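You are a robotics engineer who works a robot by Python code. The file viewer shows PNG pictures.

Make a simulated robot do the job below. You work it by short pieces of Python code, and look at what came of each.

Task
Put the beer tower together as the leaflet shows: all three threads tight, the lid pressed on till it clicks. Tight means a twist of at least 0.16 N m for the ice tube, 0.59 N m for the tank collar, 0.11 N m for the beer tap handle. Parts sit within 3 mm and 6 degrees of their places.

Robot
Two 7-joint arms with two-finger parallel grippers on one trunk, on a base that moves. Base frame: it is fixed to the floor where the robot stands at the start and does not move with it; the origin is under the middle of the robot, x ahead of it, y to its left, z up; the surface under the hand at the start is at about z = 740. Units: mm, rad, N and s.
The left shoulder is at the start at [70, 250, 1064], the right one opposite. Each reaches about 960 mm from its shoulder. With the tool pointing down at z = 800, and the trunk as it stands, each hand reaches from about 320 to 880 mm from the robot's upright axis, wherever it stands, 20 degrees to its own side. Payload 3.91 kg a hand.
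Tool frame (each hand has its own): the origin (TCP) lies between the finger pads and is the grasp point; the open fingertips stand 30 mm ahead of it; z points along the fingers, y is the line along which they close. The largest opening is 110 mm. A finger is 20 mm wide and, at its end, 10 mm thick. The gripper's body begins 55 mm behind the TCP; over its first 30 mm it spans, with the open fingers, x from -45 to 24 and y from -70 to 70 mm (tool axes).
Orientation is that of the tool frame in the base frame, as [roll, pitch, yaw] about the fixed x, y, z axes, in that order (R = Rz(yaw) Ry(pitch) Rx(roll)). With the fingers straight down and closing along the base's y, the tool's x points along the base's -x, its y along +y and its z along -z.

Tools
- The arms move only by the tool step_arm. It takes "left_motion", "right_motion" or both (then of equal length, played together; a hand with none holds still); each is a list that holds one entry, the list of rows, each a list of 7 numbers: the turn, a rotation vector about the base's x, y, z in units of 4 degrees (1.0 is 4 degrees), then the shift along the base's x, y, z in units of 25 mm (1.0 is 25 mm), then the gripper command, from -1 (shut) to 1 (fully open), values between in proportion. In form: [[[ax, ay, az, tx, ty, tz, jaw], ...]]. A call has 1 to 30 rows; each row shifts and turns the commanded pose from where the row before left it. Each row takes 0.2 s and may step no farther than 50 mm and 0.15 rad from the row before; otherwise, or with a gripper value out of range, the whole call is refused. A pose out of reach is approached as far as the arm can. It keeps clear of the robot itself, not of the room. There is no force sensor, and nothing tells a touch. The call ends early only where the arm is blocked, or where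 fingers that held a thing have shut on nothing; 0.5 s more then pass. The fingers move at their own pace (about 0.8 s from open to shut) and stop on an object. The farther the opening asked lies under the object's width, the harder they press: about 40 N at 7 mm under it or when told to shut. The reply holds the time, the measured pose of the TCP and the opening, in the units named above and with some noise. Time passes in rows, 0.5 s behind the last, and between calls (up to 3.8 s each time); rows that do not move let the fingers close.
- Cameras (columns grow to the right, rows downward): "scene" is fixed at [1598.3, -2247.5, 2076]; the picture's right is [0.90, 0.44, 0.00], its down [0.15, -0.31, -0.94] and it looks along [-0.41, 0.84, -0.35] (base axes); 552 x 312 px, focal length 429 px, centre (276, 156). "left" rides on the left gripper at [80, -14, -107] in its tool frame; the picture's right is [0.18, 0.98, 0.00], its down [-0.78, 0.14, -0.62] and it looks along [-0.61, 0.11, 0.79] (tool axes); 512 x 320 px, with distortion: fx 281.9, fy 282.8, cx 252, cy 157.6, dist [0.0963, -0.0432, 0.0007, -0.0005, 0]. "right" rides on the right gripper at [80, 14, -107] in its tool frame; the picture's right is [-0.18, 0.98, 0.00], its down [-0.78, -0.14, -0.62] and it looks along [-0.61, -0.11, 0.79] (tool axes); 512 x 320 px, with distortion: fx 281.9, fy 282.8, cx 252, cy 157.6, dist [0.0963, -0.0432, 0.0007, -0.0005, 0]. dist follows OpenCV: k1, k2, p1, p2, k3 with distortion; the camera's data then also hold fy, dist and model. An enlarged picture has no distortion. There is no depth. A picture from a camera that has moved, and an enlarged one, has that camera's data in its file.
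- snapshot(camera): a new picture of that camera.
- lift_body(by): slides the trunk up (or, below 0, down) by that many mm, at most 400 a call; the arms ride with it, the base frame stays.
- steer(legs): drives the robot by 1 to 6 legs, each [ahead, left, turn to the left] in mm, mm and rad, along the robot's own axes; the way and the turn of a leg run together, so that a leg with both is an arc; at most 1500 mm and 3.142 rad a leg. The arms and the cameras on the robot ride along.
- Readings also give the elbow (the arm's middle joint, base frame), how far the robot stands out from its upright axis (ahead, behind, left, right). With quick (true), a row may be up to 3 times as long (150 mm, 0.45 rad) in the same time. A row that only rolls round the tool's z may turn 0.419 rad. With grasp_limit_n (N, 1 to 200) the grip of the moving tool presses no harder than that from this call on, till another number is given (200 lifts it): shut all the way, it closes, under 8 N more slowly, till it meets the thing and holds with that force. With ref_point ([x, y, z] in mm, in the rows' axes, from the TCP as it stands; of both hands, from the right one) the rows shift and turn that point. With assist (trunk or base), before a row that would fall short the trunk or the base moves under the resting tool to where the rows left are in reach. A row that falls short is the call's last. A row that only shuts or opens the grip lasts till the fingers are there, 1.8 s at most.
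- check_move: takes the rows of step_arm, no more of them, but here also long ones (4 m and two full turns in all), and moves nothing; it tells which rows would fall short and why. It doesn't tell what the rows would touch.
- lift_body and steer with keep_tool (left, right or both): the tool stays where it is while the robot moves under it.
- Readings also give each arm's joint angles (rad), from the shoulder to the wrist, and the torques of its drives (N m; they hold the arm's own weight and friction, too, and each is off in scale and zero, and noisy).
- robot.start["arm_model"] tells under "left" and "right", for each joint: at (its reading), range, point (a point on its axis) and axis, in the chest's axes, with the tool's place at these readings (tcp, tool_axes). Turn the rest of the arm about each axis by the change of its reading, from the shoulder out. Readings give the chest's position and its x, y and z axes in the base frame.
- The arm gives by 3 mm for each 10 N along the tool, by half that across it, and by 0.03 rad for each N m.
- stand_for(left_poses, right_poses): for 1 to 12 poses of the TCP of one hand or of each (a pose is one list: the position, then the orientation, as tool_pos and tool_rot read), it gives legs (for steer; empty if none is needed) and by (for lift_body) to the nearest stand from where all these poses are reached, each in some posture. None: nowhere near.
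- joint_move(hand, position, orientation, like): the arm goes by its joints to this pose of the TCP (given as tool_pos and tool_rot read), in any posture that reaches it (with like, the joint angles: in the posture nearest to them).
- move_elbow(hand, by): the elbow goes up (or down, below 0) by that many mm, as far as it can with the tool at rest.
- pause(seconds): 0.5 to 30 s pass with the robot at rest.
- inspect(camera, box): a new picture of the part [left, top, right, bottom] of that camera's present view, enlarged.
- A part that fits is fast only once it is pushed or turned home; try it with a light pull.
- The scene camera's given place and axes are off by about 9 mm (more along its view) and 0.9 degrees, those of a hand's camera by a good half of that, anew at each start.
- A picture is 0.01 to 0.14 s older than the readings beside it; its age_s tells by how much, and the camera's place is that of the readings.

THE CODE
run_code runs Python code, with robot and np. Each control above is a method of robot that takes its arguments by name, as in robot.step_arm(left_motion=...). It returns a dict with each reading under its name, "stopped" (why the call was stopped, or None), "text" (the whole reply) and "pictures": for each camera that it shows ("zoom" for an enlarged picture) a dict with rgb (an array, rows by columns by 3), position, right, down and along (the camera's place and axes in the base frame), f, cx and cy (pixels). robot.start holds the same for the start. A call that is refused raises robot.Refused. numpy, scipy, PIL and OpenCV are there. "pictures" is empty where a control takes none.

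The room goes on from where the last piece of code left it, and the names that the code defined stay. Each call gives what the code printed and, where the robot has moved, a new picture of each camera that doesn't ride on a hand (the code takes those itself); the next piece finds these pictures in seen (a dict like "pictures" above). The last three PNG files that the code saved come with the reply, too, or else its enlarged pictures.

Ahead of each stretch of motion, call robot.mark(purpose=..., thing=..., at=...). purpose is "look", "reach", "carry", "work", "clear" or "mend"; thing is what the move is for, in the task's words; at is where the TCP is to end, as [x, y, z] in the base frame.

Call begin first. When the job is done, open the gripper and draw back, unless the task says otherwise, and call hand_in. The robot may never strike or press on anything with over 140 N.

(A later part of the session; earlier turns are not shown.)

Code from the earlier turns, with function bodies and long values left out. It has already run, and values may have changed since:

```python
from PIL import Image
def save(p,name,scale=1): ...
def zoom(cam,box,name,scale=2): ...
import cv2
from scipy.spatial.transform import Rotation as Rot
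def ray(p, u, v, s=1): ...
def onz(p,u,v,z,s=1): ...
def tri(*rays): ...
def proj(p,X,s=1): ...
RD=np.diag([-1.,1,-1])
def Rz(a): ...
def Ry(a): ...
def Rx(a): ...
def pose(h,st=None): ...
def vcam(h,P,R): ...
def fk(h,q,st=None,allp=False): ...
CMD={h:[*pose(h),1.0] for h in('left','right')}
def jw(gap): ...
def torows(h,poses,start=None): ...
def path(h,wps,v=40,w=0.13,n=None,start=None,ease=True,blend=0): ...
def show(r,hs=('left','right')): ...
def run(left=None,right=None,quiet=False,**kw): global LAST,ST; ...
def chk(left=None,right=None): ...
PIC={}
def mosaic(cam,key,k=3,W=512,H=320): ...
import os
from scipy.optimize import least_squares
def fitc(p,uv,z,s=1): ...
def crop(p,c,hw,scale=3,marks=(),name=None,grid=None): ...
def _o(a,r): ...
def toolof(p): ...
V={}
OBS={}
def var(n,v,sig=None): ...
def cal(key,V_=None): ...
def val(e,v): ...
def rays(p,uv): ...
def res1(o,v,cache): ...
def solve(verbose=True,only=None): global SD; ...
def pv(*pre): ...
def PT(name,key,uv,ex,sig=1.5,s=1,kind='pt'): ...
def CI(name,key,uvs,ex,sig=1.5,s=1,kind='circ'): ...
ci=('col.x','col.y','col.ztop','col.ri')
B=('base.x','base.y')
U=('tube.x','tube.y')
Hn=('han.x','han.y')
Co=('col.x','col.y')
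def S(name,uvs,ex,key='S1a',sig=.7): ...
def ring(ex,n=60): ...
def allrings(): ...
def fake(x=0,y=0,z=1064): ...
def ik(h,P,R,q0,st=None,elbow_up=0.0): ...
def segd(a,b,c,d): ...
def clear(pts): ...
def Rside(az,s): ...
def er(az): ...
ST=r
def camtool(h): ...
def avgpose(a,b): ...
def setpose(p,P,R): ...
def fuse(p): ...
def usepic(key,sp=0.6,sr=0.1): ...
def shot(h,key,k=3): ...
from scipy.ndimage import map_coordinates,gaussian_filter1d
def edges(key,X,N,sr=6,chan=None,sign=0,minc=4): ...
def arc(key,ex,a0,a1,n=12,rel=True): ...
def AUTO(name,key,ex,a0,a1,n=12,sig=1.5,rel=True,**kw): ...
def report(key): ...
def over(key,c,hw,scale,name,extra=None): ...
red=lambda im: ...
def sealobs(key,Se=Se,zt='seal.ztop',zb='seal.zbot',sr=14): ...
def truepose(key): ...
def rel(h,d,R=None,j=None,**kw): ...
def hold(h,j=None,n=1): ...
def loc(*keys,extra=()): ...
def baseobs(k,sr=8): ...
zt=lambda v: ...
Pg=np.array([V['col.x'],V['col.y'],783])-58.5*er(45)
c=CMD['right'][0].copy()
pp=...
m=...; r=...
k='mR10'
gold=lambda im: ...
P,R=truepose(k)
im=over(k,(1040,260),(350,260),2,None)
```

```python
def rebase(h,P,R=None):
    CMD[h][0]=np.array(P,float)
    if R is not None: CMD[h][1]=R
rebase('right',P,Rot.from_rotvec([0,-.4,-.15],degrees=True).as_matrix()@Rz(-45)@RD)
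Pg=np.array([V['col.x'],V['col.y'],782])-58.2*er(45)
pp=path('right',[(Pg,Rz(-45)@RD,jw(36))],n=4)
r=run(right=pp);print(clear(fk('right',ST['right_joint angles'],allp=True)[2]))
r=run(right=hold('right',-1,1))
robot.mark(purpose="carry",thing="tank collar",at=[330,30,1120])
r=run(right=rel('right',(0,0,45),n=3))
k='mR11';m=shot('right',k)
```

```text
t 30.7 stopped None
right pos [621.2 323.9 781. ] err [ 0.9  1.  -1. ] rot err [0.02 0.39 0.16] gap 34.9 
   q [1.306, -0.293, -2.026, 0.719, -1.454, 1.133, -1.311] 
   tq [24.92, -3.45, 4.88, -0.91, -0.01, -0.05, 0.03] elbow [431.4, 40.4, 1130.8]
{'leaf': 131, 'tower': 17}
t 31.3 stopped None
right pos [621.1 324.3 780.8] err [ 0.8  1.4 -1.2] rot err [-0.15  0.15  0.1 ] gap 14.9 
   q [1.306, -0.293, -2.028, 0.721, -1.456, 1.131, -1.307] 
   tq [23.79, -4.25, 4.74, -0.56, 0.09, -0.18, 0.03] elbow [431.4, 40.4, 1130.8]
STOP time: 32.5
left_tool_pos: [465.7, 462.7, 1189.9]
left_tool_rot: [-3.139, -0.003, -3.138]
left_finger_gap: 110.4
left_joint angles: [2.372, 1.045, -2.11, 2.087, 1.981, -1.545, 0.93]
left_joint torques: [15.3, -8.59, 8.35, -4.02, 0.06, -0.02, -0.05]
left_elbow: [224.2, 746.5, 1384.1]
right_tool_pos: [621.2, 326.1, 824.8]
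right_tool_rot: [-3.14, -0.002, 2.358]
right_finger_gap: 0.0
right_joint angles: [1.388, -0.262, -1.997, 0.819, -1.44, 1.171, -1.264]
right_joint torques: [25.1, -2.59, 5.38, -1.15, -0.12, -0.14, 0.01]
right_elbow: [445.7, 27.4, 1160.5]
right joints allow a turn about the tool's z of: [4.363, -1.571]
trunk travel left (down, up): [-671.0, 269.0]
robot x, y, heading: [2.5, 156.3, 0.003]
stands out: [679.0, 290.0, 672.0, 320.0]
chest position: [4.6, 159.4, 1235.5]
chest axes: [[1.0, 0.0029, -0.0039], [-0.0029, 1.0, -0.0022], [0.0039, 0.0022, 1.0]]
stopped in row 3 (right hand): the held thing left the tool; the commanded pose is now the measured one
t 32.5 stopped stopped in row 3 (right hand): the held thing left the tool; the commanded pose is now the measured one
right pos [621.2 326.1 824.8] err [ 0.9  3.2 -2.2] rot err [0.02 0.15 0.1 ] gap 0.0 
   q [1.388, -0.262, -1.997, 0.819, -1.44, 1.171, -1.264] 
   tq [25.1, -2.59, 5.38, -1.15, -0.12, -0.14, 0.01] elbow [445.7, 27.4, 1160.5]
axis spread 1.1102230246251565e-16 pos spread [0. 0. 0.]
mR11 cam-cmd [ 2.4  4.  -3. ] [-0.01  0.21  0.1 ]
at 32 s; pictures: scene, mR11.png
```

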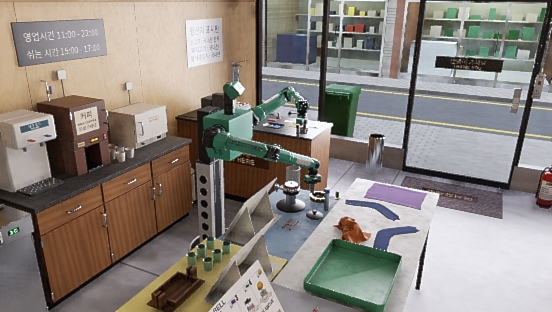

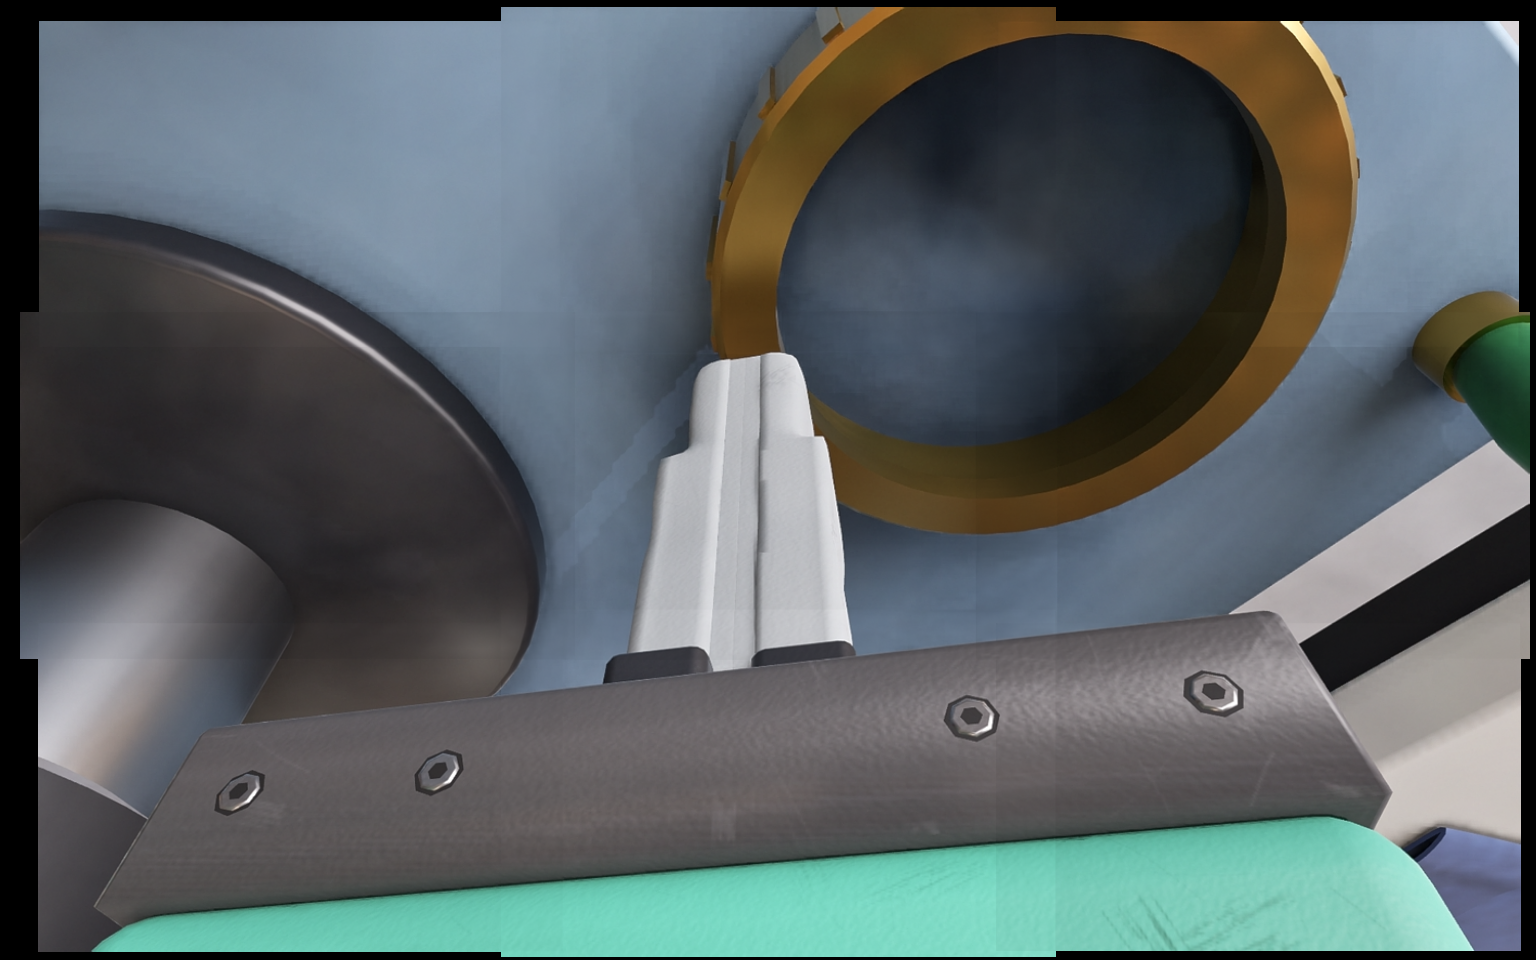

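```python
k='mR11';usepic(k)
for n,x in dict(x=663,y=366).items():var('c2.'+n,x)
c2=('c2.x','c2.y','col.ztop','col.ri')
CI('coli',k,[(777,310),(1287,220),(1080,33),(980,498)],c2)
CI('plb',k,[(60,210),(545,560),(400,327)],B+('table.z','base.rp'));CI('hanb',k,[(1412,350),(1490,291)],Hn+('table.z','han.rf'))
loc(k,'c2');AUTO('coli',k,c2,0,345,24,sr=4);loc(k,'c2');report(k);pv('c2',k);print(truepose(k)[0])
zoom('scene',[262,150,354,214],'a.png',3);zoom('left',[100,20,280,150],'b.png',3);
```

```text
{'coli': 0.5, 'plb': 4.0, 'hanb': 0.8}
c2.x=662.75(0.32) c2.y=365.56(0.26)
mR11.t0=-0.12(0.42) mR11.r0=-0.00(0.08) mR11.t1=0.14(0.35) mR11.r1=0.00(0.08) mR11.t2=-0.45(0.27) mR11.r2=-0.04(0.07)
[621.766 326.561 824.867]
at 32 s; pictures: a.png, b.png
```

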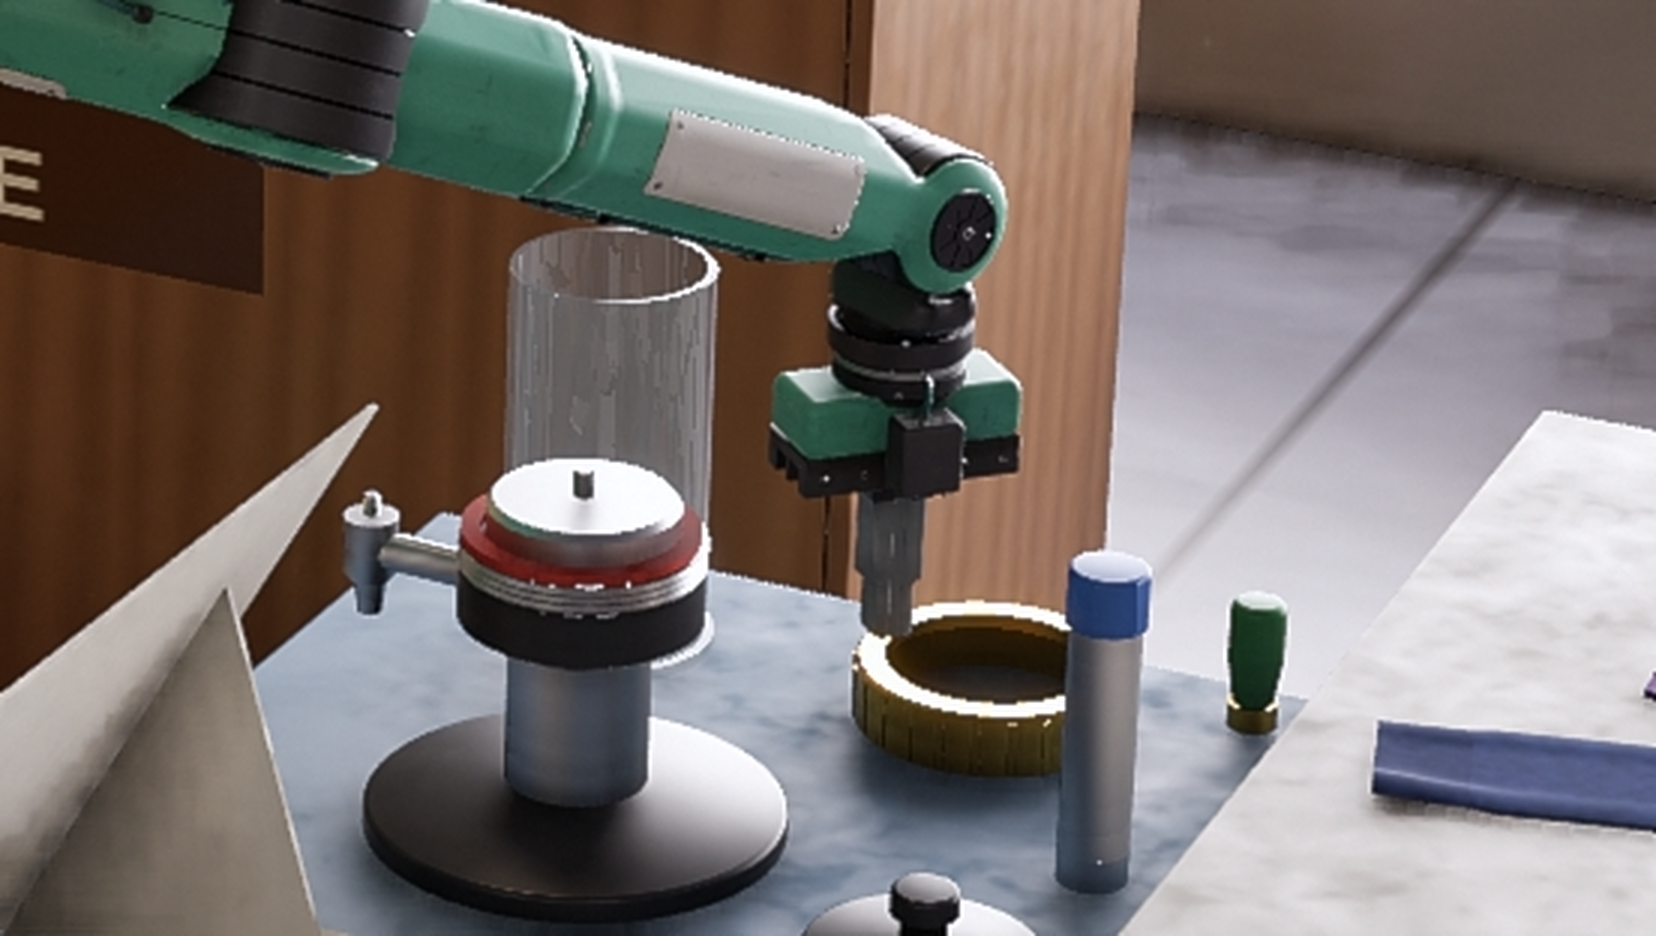

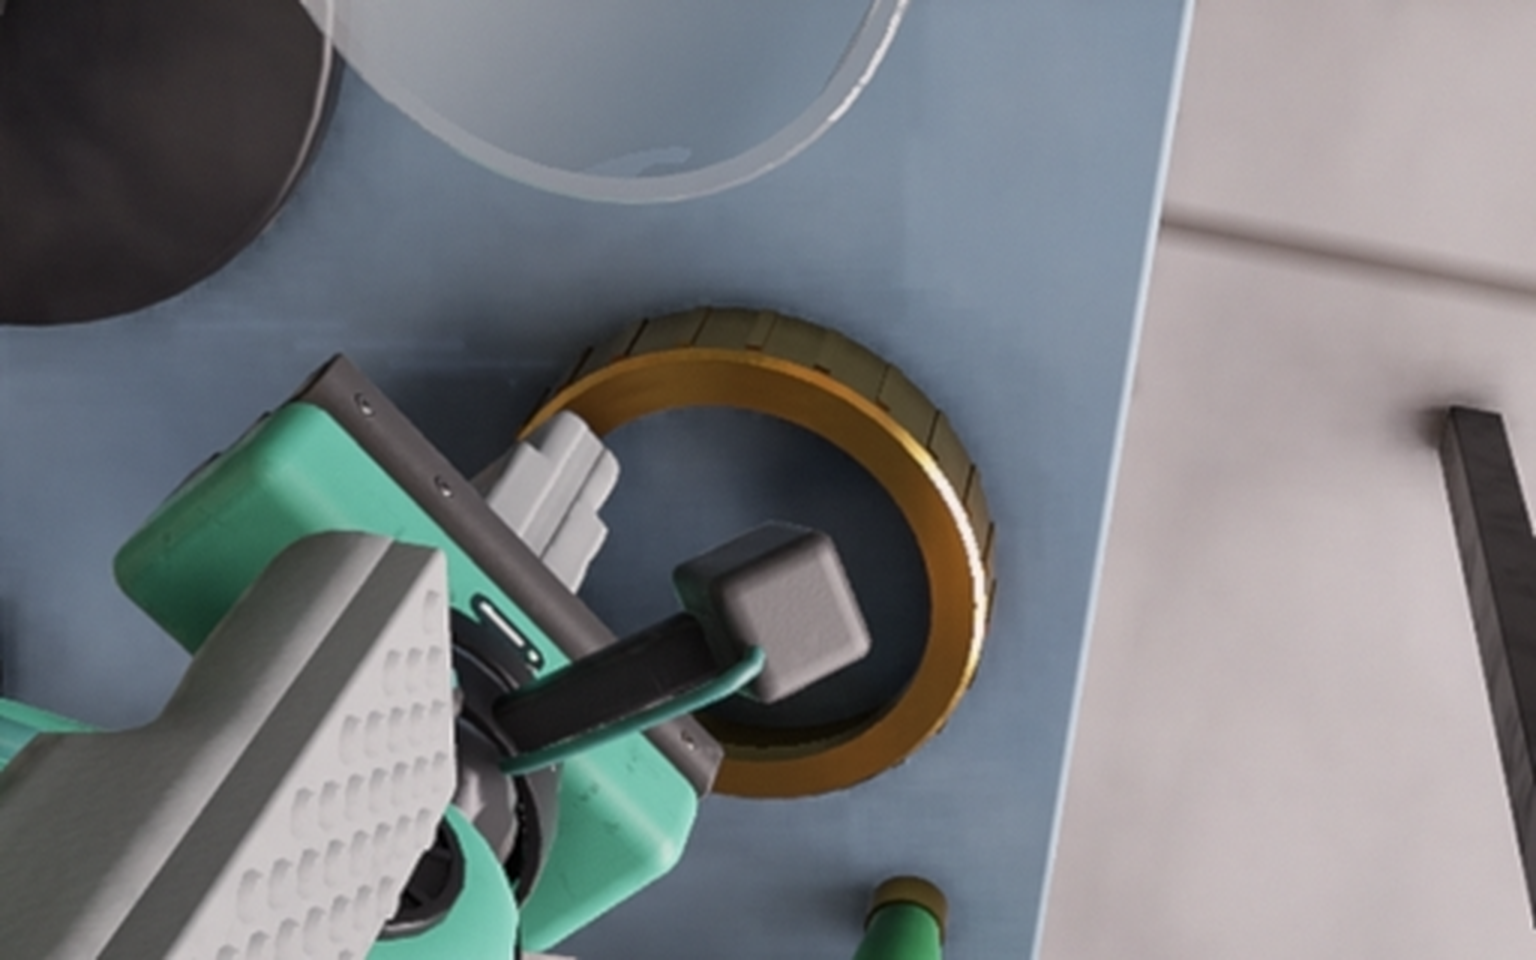

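```python
P,R=truepose('mR11');rebase('right',P,R)
Pg=np.array([V['c2.x'],V['c2.y'],772])-58.2*er(45)
robot.mark(purpose="mend",thing="tank collar",at=Pg.round().tolist())
R=Rz(-45)@RD
pp=[[Pg+[0,0,z],R,jw(38)] for z in(49,44,36,22,8,0)]
r=run(right=pp)
r=run(right=hold('right',-1,4))
k='mR12';m=shot('right',k)
```

```text
t 34.0 stopped None
right pos [620.4 324.9 771.6] err [-1.2  0.5 -0.4] rot err [0.19 0.06 0.05] gap 37.8 
   q [1.283, -0.305, -2.025, 0.682, -1.464, 1.124, -1.328] 
   tq [25.06, -3.86, 4.27, -1.08, -0.12, -0.15, 0.03] elbow [427.9, 45.3, 1121.8]
t 35.4 stopped None
right pos [622.1 323.4 772.9] err [ 0.5 -1.   0.9] rot err [0.02 0.06 0.16] gap 15.1 
   q [1.283, -0.307, -2.023, 0.674, -1.463, 1.129, -1.335] 
   tq [24.63, -4.38, 5.09, -0.93, 0.04, -0.12, -0.06] elbow [430.7, 46.9, 1120.4]
axis spread 1.1102230246251565e-16 pos spread [0. 0. 0.]
mR12 cam-cmd [1.9 1.3 0.5] [-0.01  0.13  0.18]
at 35 s; pictures: scene, mR12.png
```

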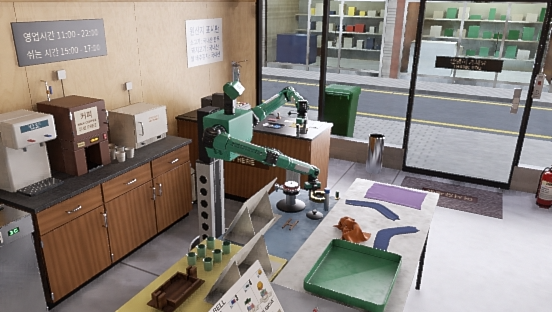

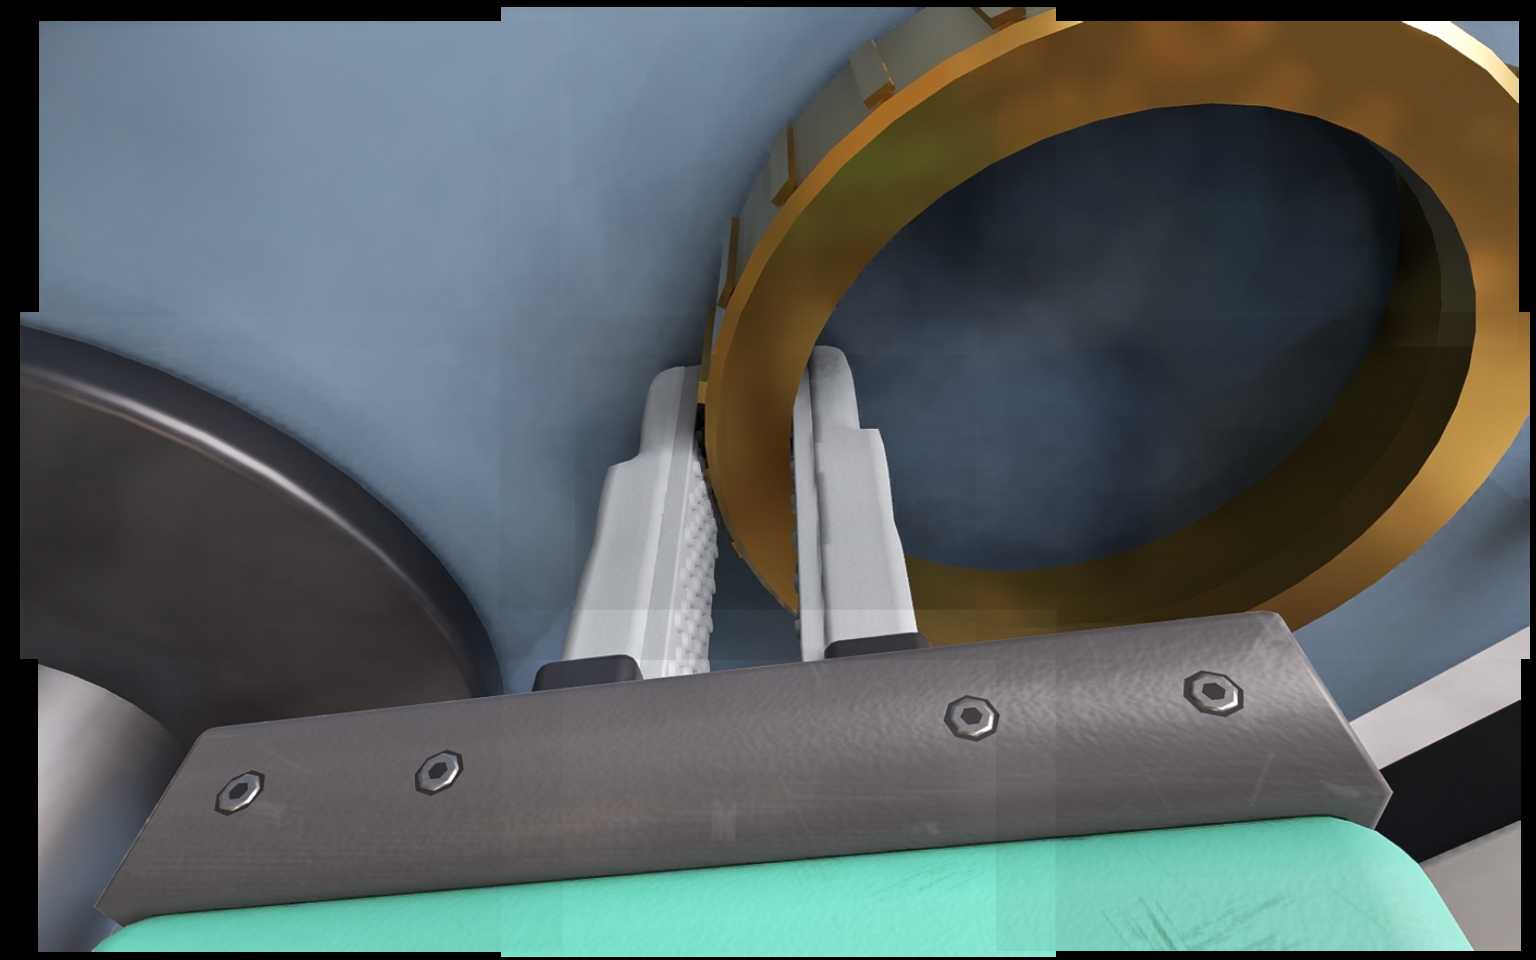

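```python
r=run(right=rel('right',(0,0,11),n=4))
k='mR13';m=shot('right',k)
zoom('scene',[280,170,340,204],'a.png',2);
```

```text
t 36.4 stopped None
right pos [621.3 323.  781.2] err [-0.3 -1.4 -1.8] rot err [0.02 0.06 0.16] gap 15.1 
   q [1.304, -0.295, -2.019, 0.714, -1.463, 1.136, -1.312] 
   tq [24.86, -4.57, 5.39, -1.61, 0.01, -0.01, -0.03] elbow [432.4, 43.2, 1129.0]
axis spread 1.1102230246251565e-16 pos spread [0. 0. 0.]
mR13 cam-cmd [0.9 2.4 0. ] [-0.1   0.1   0.14]
at 36 s; pictures: scene, mR13.png, a.png
```

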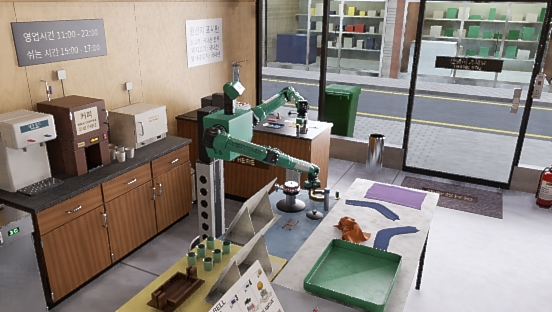

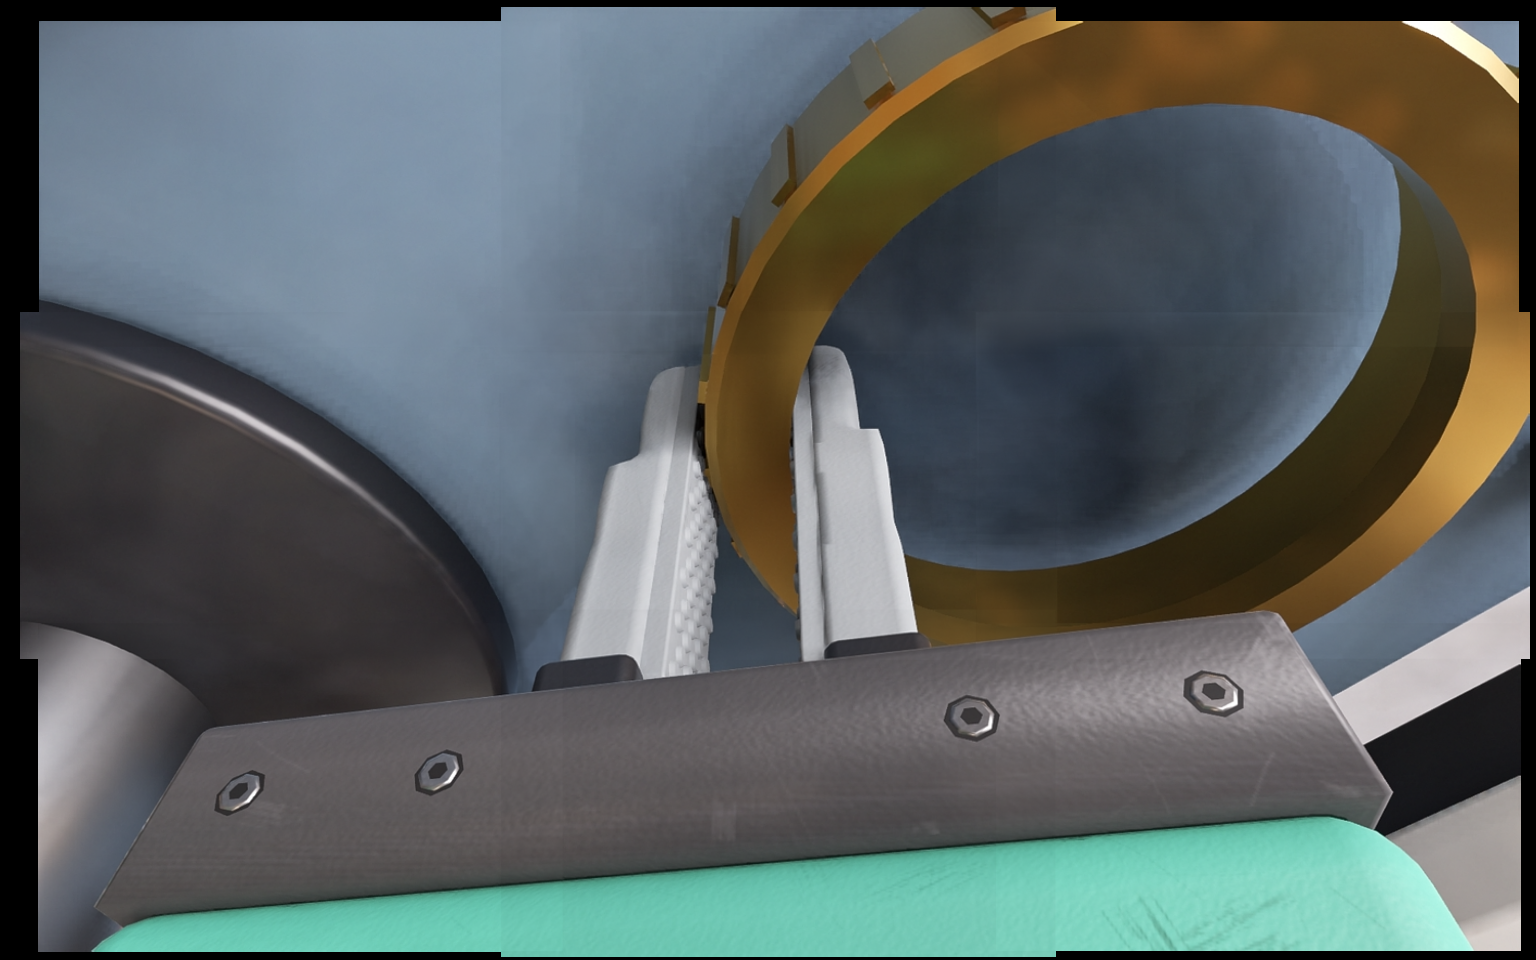

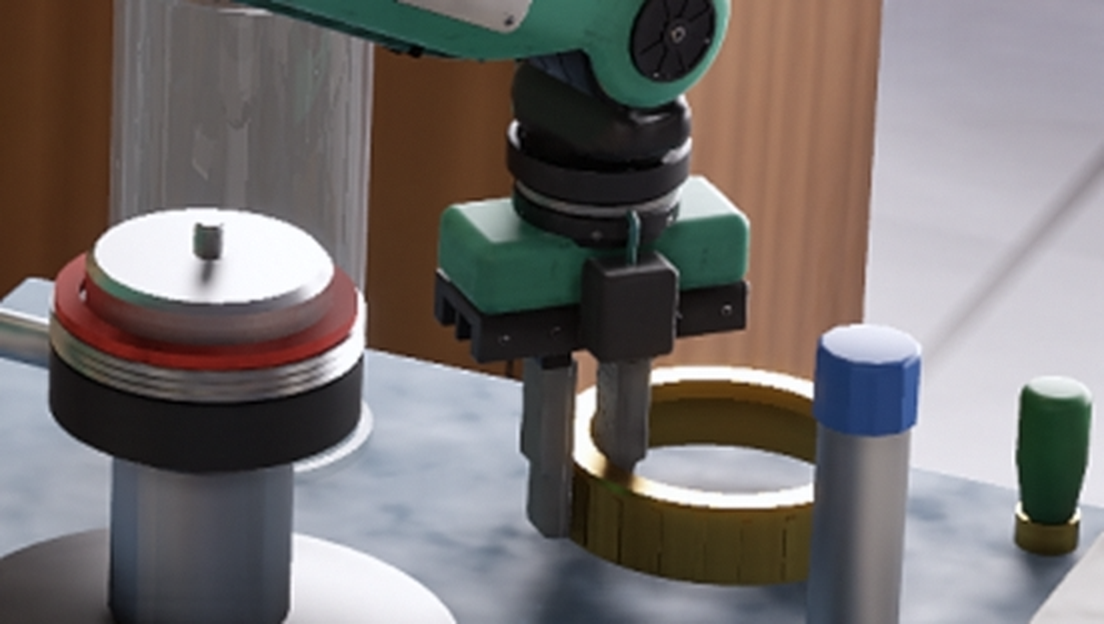

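```python
robot.mark(purpose="carry",thing="tank collar",at=[410,-70,1140])
r=run(right=path('right',[((620,320,900),None,None),((605,295,985),None,None)],v=26,blend=1))
def flow(k1,k2,pts,win=31):
    a=cv2.cvtColor(PIC[k1]['rgb'],cv2.COLOR_RGB2GRAY);b=cv2.cvtColor(PIC[k2]['rgb'],cv2.COLOR_RGB2GRAY)
    pts=np.float32(pts).reshape(-1,1,2);p2,stt,err=cv2.calcOpticalFlowPyrLK(a,b,pts,None,winSize=(win,win));return (p2-pts)[:,0].round(1)
m=shot('right','mR14')
pr_=path('right',[((540,170,1080),None,None),((410,-70,1140),None,None)],v=30,blend=2)
pl_=hold('left',None,5)+path('left',[((715,330,1090),Rz(40)@RD,jw(85)),((V['tube.x'],V['tube.y'],955),Rz(60)@RD,jw(70))],v=36,blend=2)
print(len(pr_),len(pl_))
chk(left=pl_+path('left',[((V['tube.x'],V['tube.y'],890),None,None)],start=pl_[-1]));chk(right=pr_);
```

```text
t 38.7 stopped None
right pos [602.1 294.6 984.3] err [-2.9 -0.4 -0.7] rot err [0.02 0.06 0.16] gap 15.1 
   q [1.672, -0.08, -1.887, 1.21, -1.356, 1.306, -1.11] 
   tq [26.05, 1.18, 8.27, -2.11, -0.03, -0.06, 0.01] elbow [464.9, -42.5, 1271.2]
axis spread 1.1102230246251565e-16 pos spread [0. 0. 0.]
mR14 cam-cmd [-0.9  1.5  0.8] [-0.    0.1   0.24]
16 20
left hand would fall short: row 10, 11, 12, 13, 14, 15, 16, 17, 18, 19, 20, 22 (row 10: the arm would meet the other arm; short by 22.0 mm and 0.052 rad; the last pose is in reach with the trunk moved by -150.0 mm; with assist the robot looks for a place from which the rows are in reach)
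every row is in reach
at 39 s; pictures: scene, mR14.png
```

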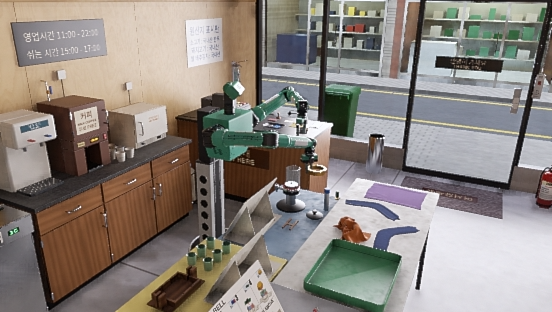

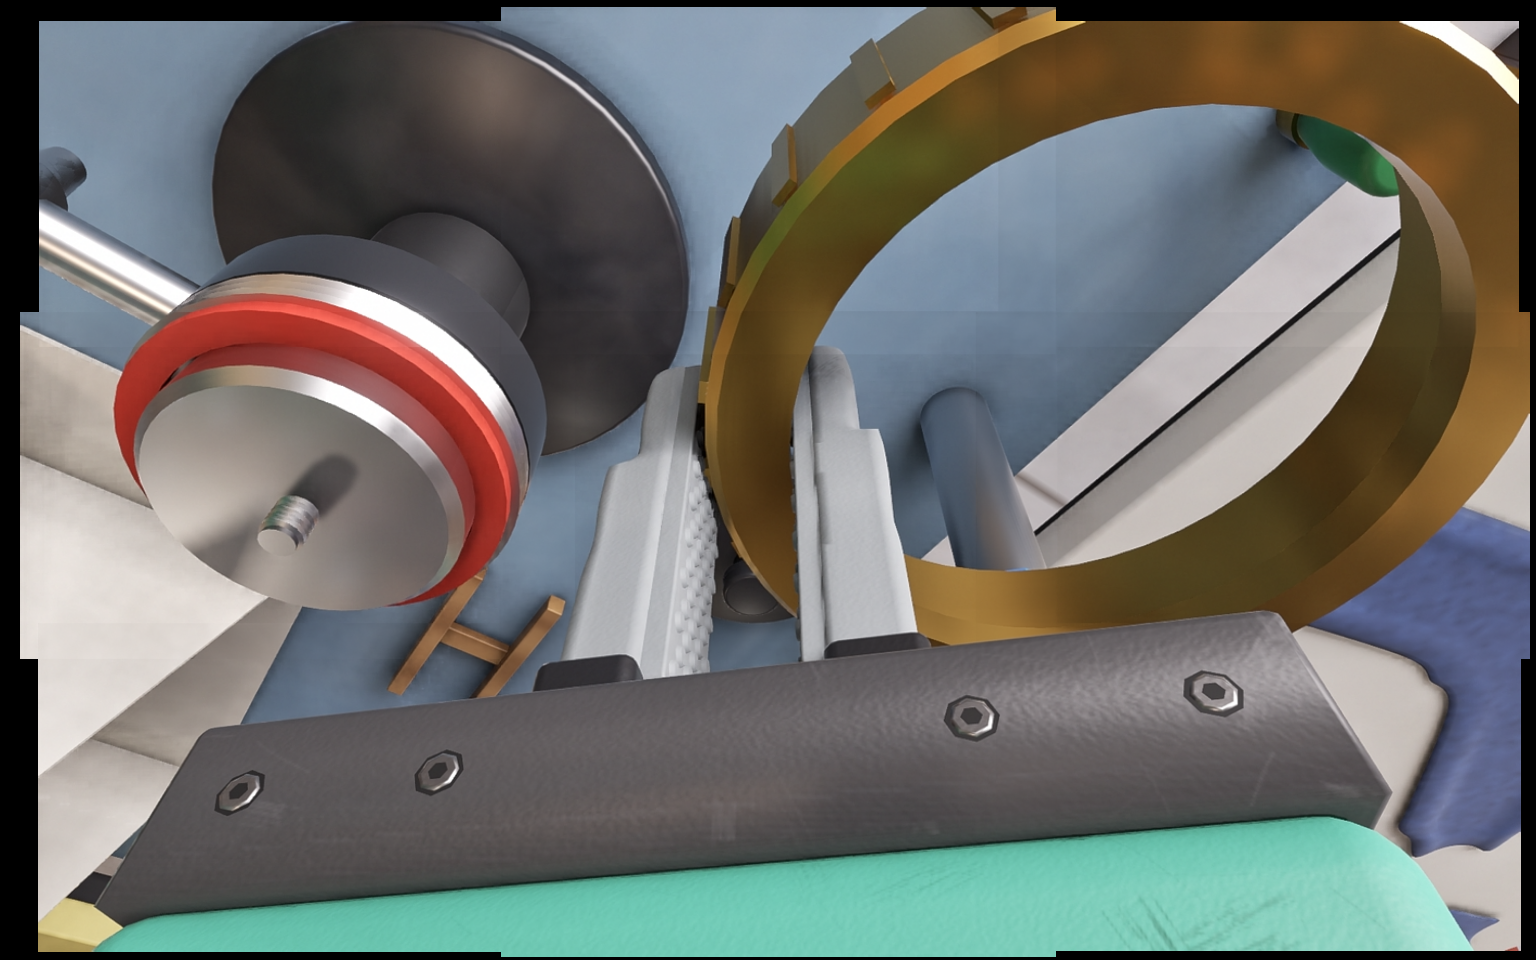

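```python
def toolcam(key):
    p=cal(PIC[key]);P,R=toolof(PIC[key]);q=dict(p)
    q.update(position=R.T@(p['position']-P),right=R.T@p['right'],down=R.T@p['down'],along=R.T@p['along']);return q
def edges_p(p,X,N,sr=6,chan=None,sign=0,minc=3):
    uv=proj(p,X);n=proj(p,X+0.5*N[0])-uv
    t=proj(p,X+0.5*N[1])-uv;t/=np.linalg.norm(t,axis=1)[:,None];nn=np.c_[-t[:,1],t[:,0]];nn*=np.sign((nn*n).sum(1))[:,None]
    s=np.arange(-sr-2,sr+2.01,0.25);im=p['rgb'].astype(np.float32)
    if chan is not None: im=chan(im)[...,None]
    out=[]
    for c,d,tt in zip(uv,nn,t):
        if not(sr+5<c[0]<im.shape[1]-sr-5 and sr+5<c[1]<im.shape[0]-sr-5):continue
        q=c+s[:,None,None]*d+np.arange(-2,3)[None,:,None]*tt
        if (p['rgb'][q[:,2,1].astype(int),q[:,2,0].astype(int)].sum(-1)==0).sum()>4:continue
        pr=np.stack([map_coordinates(im[...,k],[q[...,1],q[...,0]],order=1).mean(1) for k in range(im.shape[2])],1)
        g=gaussian_filter1d(pr,3,axis=0,order=1)*4
        g=np.linalg.norm(g,axis=1) if sign==0 else sign*g.mean(1)
        g[:8]=0;g[-8:]=0;i=g.argmax()
        if g[i]>minc and 8<i<len(s)-9: out.append(c+s[i]*d)
    return np.array(out).reshape(-1,2)
def fitbody(p,c,Rb,arcs,srs=(10,4),tiltsig=3.,psig=10.):
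    """round body with centre c and frame Rb (z = its axis); arcs: (dz, r, a0, a1, n), angles from the camera's side"""
    c=np.array(c,float);c0=c.copy();x=np.zeros(5)
    def fr(x): return c0+x[:3],Rb@cv2.Rodrigues(np.radians([x[3],x[4],0.]))[0]
    for sr in srs:
        c,R=fr(x);o=R.T@(p['position']-c);U=[]
        for dz,r,a0,a1,n in arcs:
            a=np.radians(np.linspace(a0,a1,n))+np.arctan2(o[1],o[0]);e=np.c_[np.cos(a),np.sin(a),0*a]
            U.append(edges_p(p,(r*e+[0,0,dz])@R.T+c,(e@R.T,np.c_[-np.sin(a),np.cos(a),0*a]@R.T),sr))
        def F(x):
            c,R=fr(x);o=R.T@(p['position']-c);out=[]
            for (dz,r,*_),uv in zip(arcs,U):
                if len(uv)==0: continue
                def g(uv):
                    d=rays(p,uv)[1]@R;X=o+d*((dz-o[2])/d[:,2:]);return np.linalg.norm(X[:,:2],axis=1)-r
                g0=g(uv);out.append(g0/(np.hypot(g(uv+[.5,0])-g0,g(uv+[0,.5])-g0)*2))
            rs=np.concatenate(out);rs=np.sign(rs)*np.sqrt(np.log1p(rs**2))
            return np.r_[rs,x[:3]/psig,x[3:]/tiltsig]
        f=least_squares(F,x);x=f.x
    c,R=fr(x);return c,R,np.vstack(U),float(np.median(np.abs(f.fun[:-5])))
RU=np.diag([1.,-1,-1])
colarcs=[(0,52.03,0,355,72),(0,63.9,-90,60,30)]
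for k in('mR12','mR13','mR14'):
    c,R,U_,e=fitbody(toolcam(k),[0,58.5,1],RU,colarcs);print(k,c,R[:,2],len(U_),e)
n=max(len(pl_),len(pr_));pr2=pr_+[pr_[-1]]*(n-len(pr_))
ex=path('left',[((V['tube.x'],V['tube.y'],890),None,None)],start=pl_[-1])
chk(left=pl_+ex,right=pr2+[pr2[-1]]*len(ex));
```

```text
mR12 [-0.271 58.905  1.3  ] [ 0.004 -0.001 -1.   ] 73 0.25648133040717414
mR13 [-0.265 58.916  1.262] [ 0.004 -0.001 -1.   ] 74 0.26257841430378837
mR14 [-0.364 58.932  1.329] [ 0.004 -0.003 -1.   ] 72 0.3442475337277804
every row is in reach
at 39 s; pictures: scene
```

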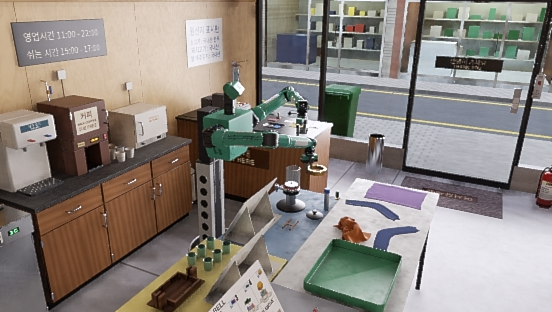

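```python
robot.mark(purpose="reach",thing="ice tube",at=[765,230,897])
r=run(left=pl_,right=pr2)
m=shot('right','mR15');c,R,U_,e=fitbody(toolcam('mR15'),[0,58.5,1],RU,colarcs);print(c,R[:,2],len(U_),e)
m=shot('left','mL2')
```

```text
t 43.8 stopped None
left pos [764.7 227.8 956.5] err [-0.6 -2.3  1.5] rot err [0.46 0.11 0.02] gap 70.1 
   q [1.672, 0.082, -2.152, 0.843, 2.04, -1.229, 1.693] 
   tq [30.07, 0.88, 6.05, -4.84, -0.02, 0.07, -0.08] elbow [466.9, 425.7, 1266.8]
right pos [ 414.   -70.9 1139. ] err [ 4.  -0.9 -1. ] rot err [0.19 0.06 0.16] gap 15.1 
   q [2.091, 0.993, -1.854, 2.304, -1.258, 1.504, -1.094] 
   tq [14.66, -5.04, 7.39, -2.97, -0.07, -0.15, -0.08] elbow [278.4, -416.2, 1349.9]
axis spread 1.1102230246251565e-16 pos spread [0. 0. 0.]
mR15 cam-cmd [ 2.8 -0.4 -1.5] [0.01 0.32 0.19]
[-0.501 58.937  1.291] [ 0.005 -0.003 -1.   ] 73 0.33428197762111134
axis spread 1.1102230246251565e-16 pos spread [0. 0. 0.]
mL2 cam-cmd [ 0.5 -2.3  1.8] [ 0.53  0.03 -0.02]
at 44 s; pictures: scene, mR15.png, mL2.png
```

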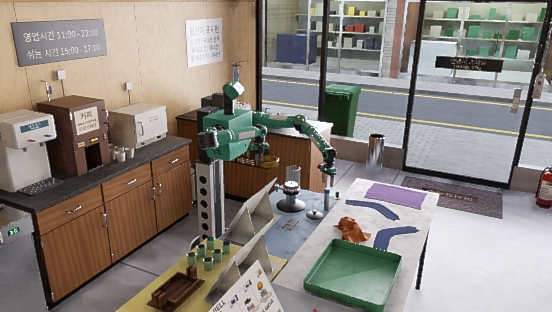

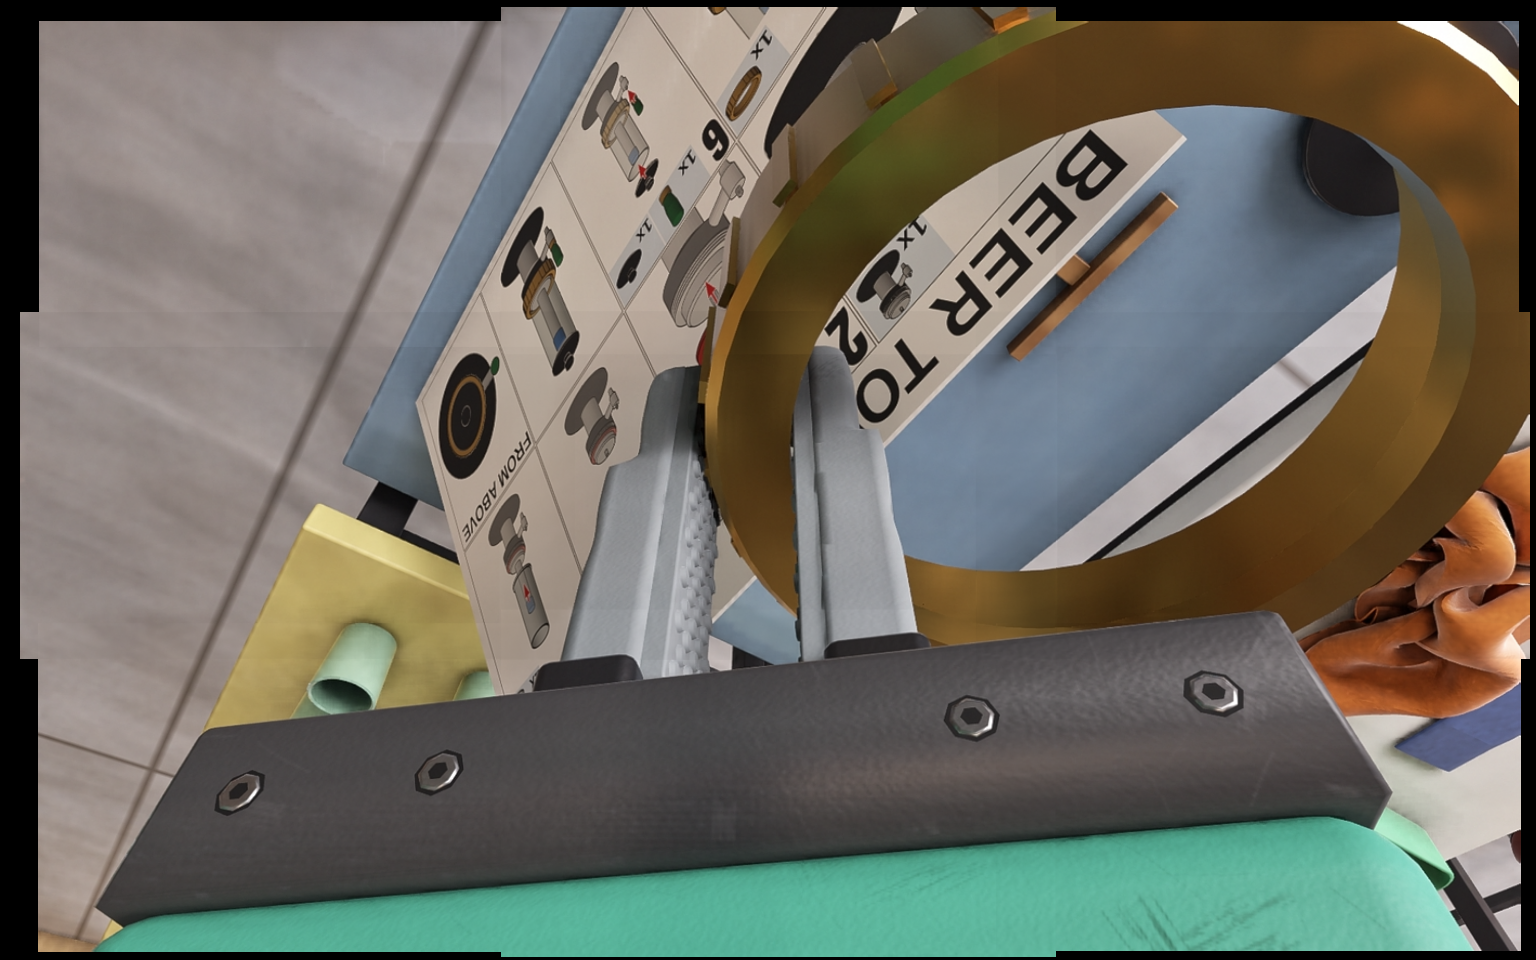

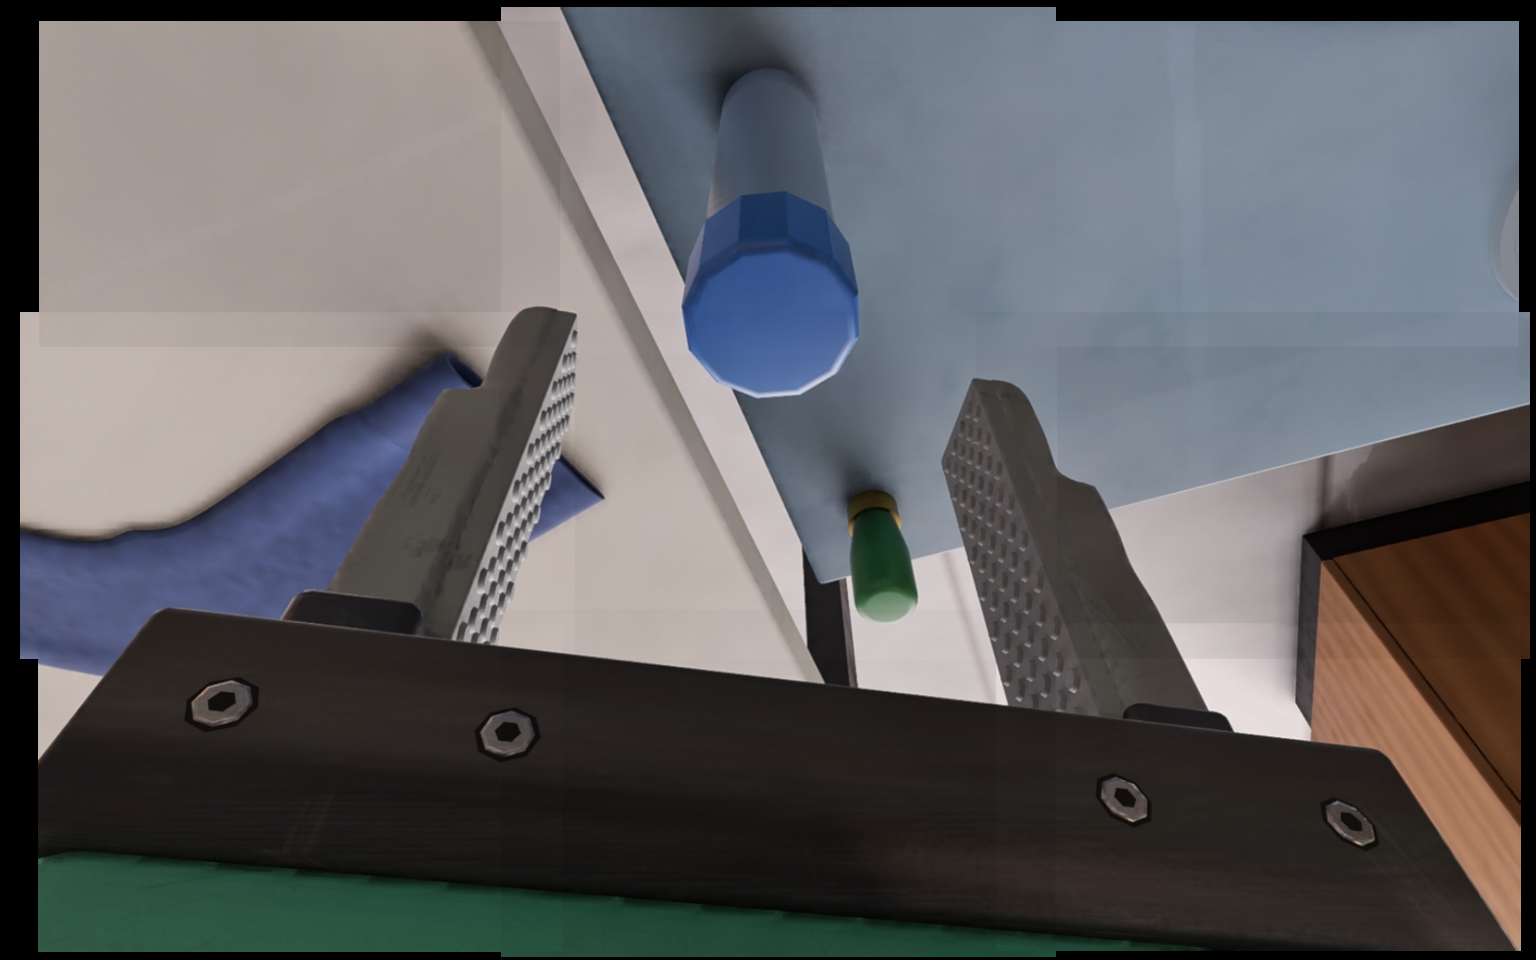

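```python
k='mL2';usepic(k)
vt=[(692,350),(721,382),(761,398),(803,392),(839,367),(859,331)];vb=[(706,221),(741,195),(785,192),(824,209)]
p=cal(k)
for u in vt: X=onz(p,*u,895);print((X[:2]-[V['tube.x'],V['tube.y']]).round(1),end=' ')
var('tube.a',90);var('tube.zv',894.5,1.5);V['tube.zc']=866
for i,u in enumerate(vt): PT(f'cv{i}',k,u,(lambda v,i=i:v['tube.x']+v['tube.rc']*np.cos(np.radians(v['tube.a']+30*(i-3))),lambda v,i=i:v['tube.y']+v['tube.rc']*np.sin(np.radians(v['tube.a']+30*(i-3))),lambda v:v['tube.ztop']-1.5))
for i,u in enumerate(vb): PT(f'cb{i}',k,u,(lambda v,i=i:v['tube.x']+v['tube.rc']*np.cos(np.radians(v['tube.a']+210-30*i)),lambda v,i=i:v['tube.y']+v['tube.rc']*np.sin(np.radians(v['tube.a']+210-30*i)),'tube.zc'))
CI('tubeb',k,[(768,68)],U+('table.z','tube.r'));CI('tubes',k,[(714,160),(824,160)],U+('tube.r',),kind='cyl')
PT('han',k,(886,605),('han.x','han.y','han.ztop'));CI('hanb',k,[(872,490)],Hn+('table.z','han.rf'));CI('hanf',k,[(847,520),(901,520)],Hn+('han.rf',),kind='cyl')
V['tc.x']=816;V['tc.y']=460;PT('tc',k,(819,584),('tc.x','tc.y','table.z'));PT('tc','mL0',(689,480),('tc.x','tc.y','table.z'))
k2='mR14';usepic(k2);PT('stud',k2,(277,541),('base.x','base.y','base.zstud'));AUTO('spt',k2,B+('base.zs','base.rs2'),0,345,24,sr=7);CI('tubeb',k2,[(958,387)],U+('table.z','tube.r'));CI('tubes',k2,[(937,490),(1017,490)],U+('tube.r',),kind='cyl')
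solve(False);report(k);report(k2);pv('left','table','tube','han','base',k);print(truepose(k)[0])
```

```text
[19.   0.8] [16.  10.6] [ 9.  17.7] [-0.5 19.4] [-10.1  15.9] [-16.8   8.8] {'cv0': 0.2, 'cv1': 1.0, 'cv2': 1.7, 'cv3': 0.6, 'cv4': 1.2, 'cv5': 1.0, 'cb0': 0.8, 'cb1': 0.9, 'cb2': 0.9, 'cb3': 0.7, 'tubeb': 0.1, 'tubes': 1.1, 'han': 0.6, 'hanb': 1.5, 'hanf': 1.0, 'tc': 0.4}
{'stud': 0.1, 'spt': 1.1, 'tubeb': 0.3, 'tubes': 0.3}
left.t0=-1.20(0.24) left.r0=0.27(0.10) left.t1=-3.20(0.39) left.r1=0.07(0.09) left.t2=2.74(0.71) left.r2=0.02(0.07) left.f=-0.06(0.17)
table.z=740.08(0.84)
tube.x=765.22(0.46) tube.y=230.04(0.47) tube.ztop=896.35(0.92) tube.r=16.73(0.21) tube.rc=19.07(0.18) tube.zc=868.80(1.19) tube.a=92.05(0.39) tube.zv=894.50(1.50)
han.x=778.65(0.60) han.y=418.90(0.60) han.ztop=805.11(0.99) han.r=13.97(0.58) han.rf=12.35(0.30)
base.x=532.80(0.34) base.y=163.51(0.40) base.zstud=922.24(0.79) base.rp=99.35(0.25) base.zp=752.09(1.04) base.rc=33.60(0.57) base.rh=57.67(0.32) base.zh0=848.37(1.11) base.zh1=875.83(1.11) base.zsh=889.03(0.96) base.rs=45.45(0.28) base.rs2=42.04(0.12) base.zs=908.82(0.75) base.rsh=57.91(0.25)
mL2.t0=-0.13(0.48) mL2.r0=0.02(0.08) mL2.t1=-0.16(0.50) mL2.r1=0.03(0.08) mL2.t2=0.10(0.56) mL2.r2=-0.02(0.09)
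[765.24  227.659 956.432]
at 44 s; pictures: none, as the robot has not moved
```

```python
P,R=truepose('mL2');rebase('left',P,Rx(0.35)@Rz(60)@RD)
Pg=np.array([V['tube.x'],V['tube.y'],890])
r=run(left=path('left',[(Pg+[0,-.5,0],Rz(77)@RD,jw(56))],n=4))
r=run(left=hold('left',-1,4))
m=shot('left','mL3')
```

```text
t 45.2 stopped None
left pos [766.3 230.6 889.7] err [ 1.1  1.1 -0.3] rot err [0.03 0.14 0.04] gap 55.0 
   q [1.557, 0.054, -2.161, 0.752, 2.019, -1.169, 1.951] 
   tq [30.38, 0.89, 5.3, -4.05, 0.02, -0.01, -0.1] elbow [469.8, 409.7, 1218.3]
t 46.4 stopped None
left pos [766.2 230.7 889.5] err [ 1.   1.2 -0.5] rot err [-0.02 -0.09  0.04] gap 37.8 
   q [1.559, 0.059, -2.161, 0.763, 2.014, -1.159, 1.958] 
   tq [29.62, 0.28, 5.4, -4.18, 0.06, -0.07, -0.12] elbow [469.6, 414.5, 1221.4]
axis spread 0.0 pos spread [0. 0. 0.]
mL3 cam-cmd [ 2.4  0.3 -0. ] [-0.08 -0.05  0.06]
at 46 s; pictures: scene, mL3.png
```

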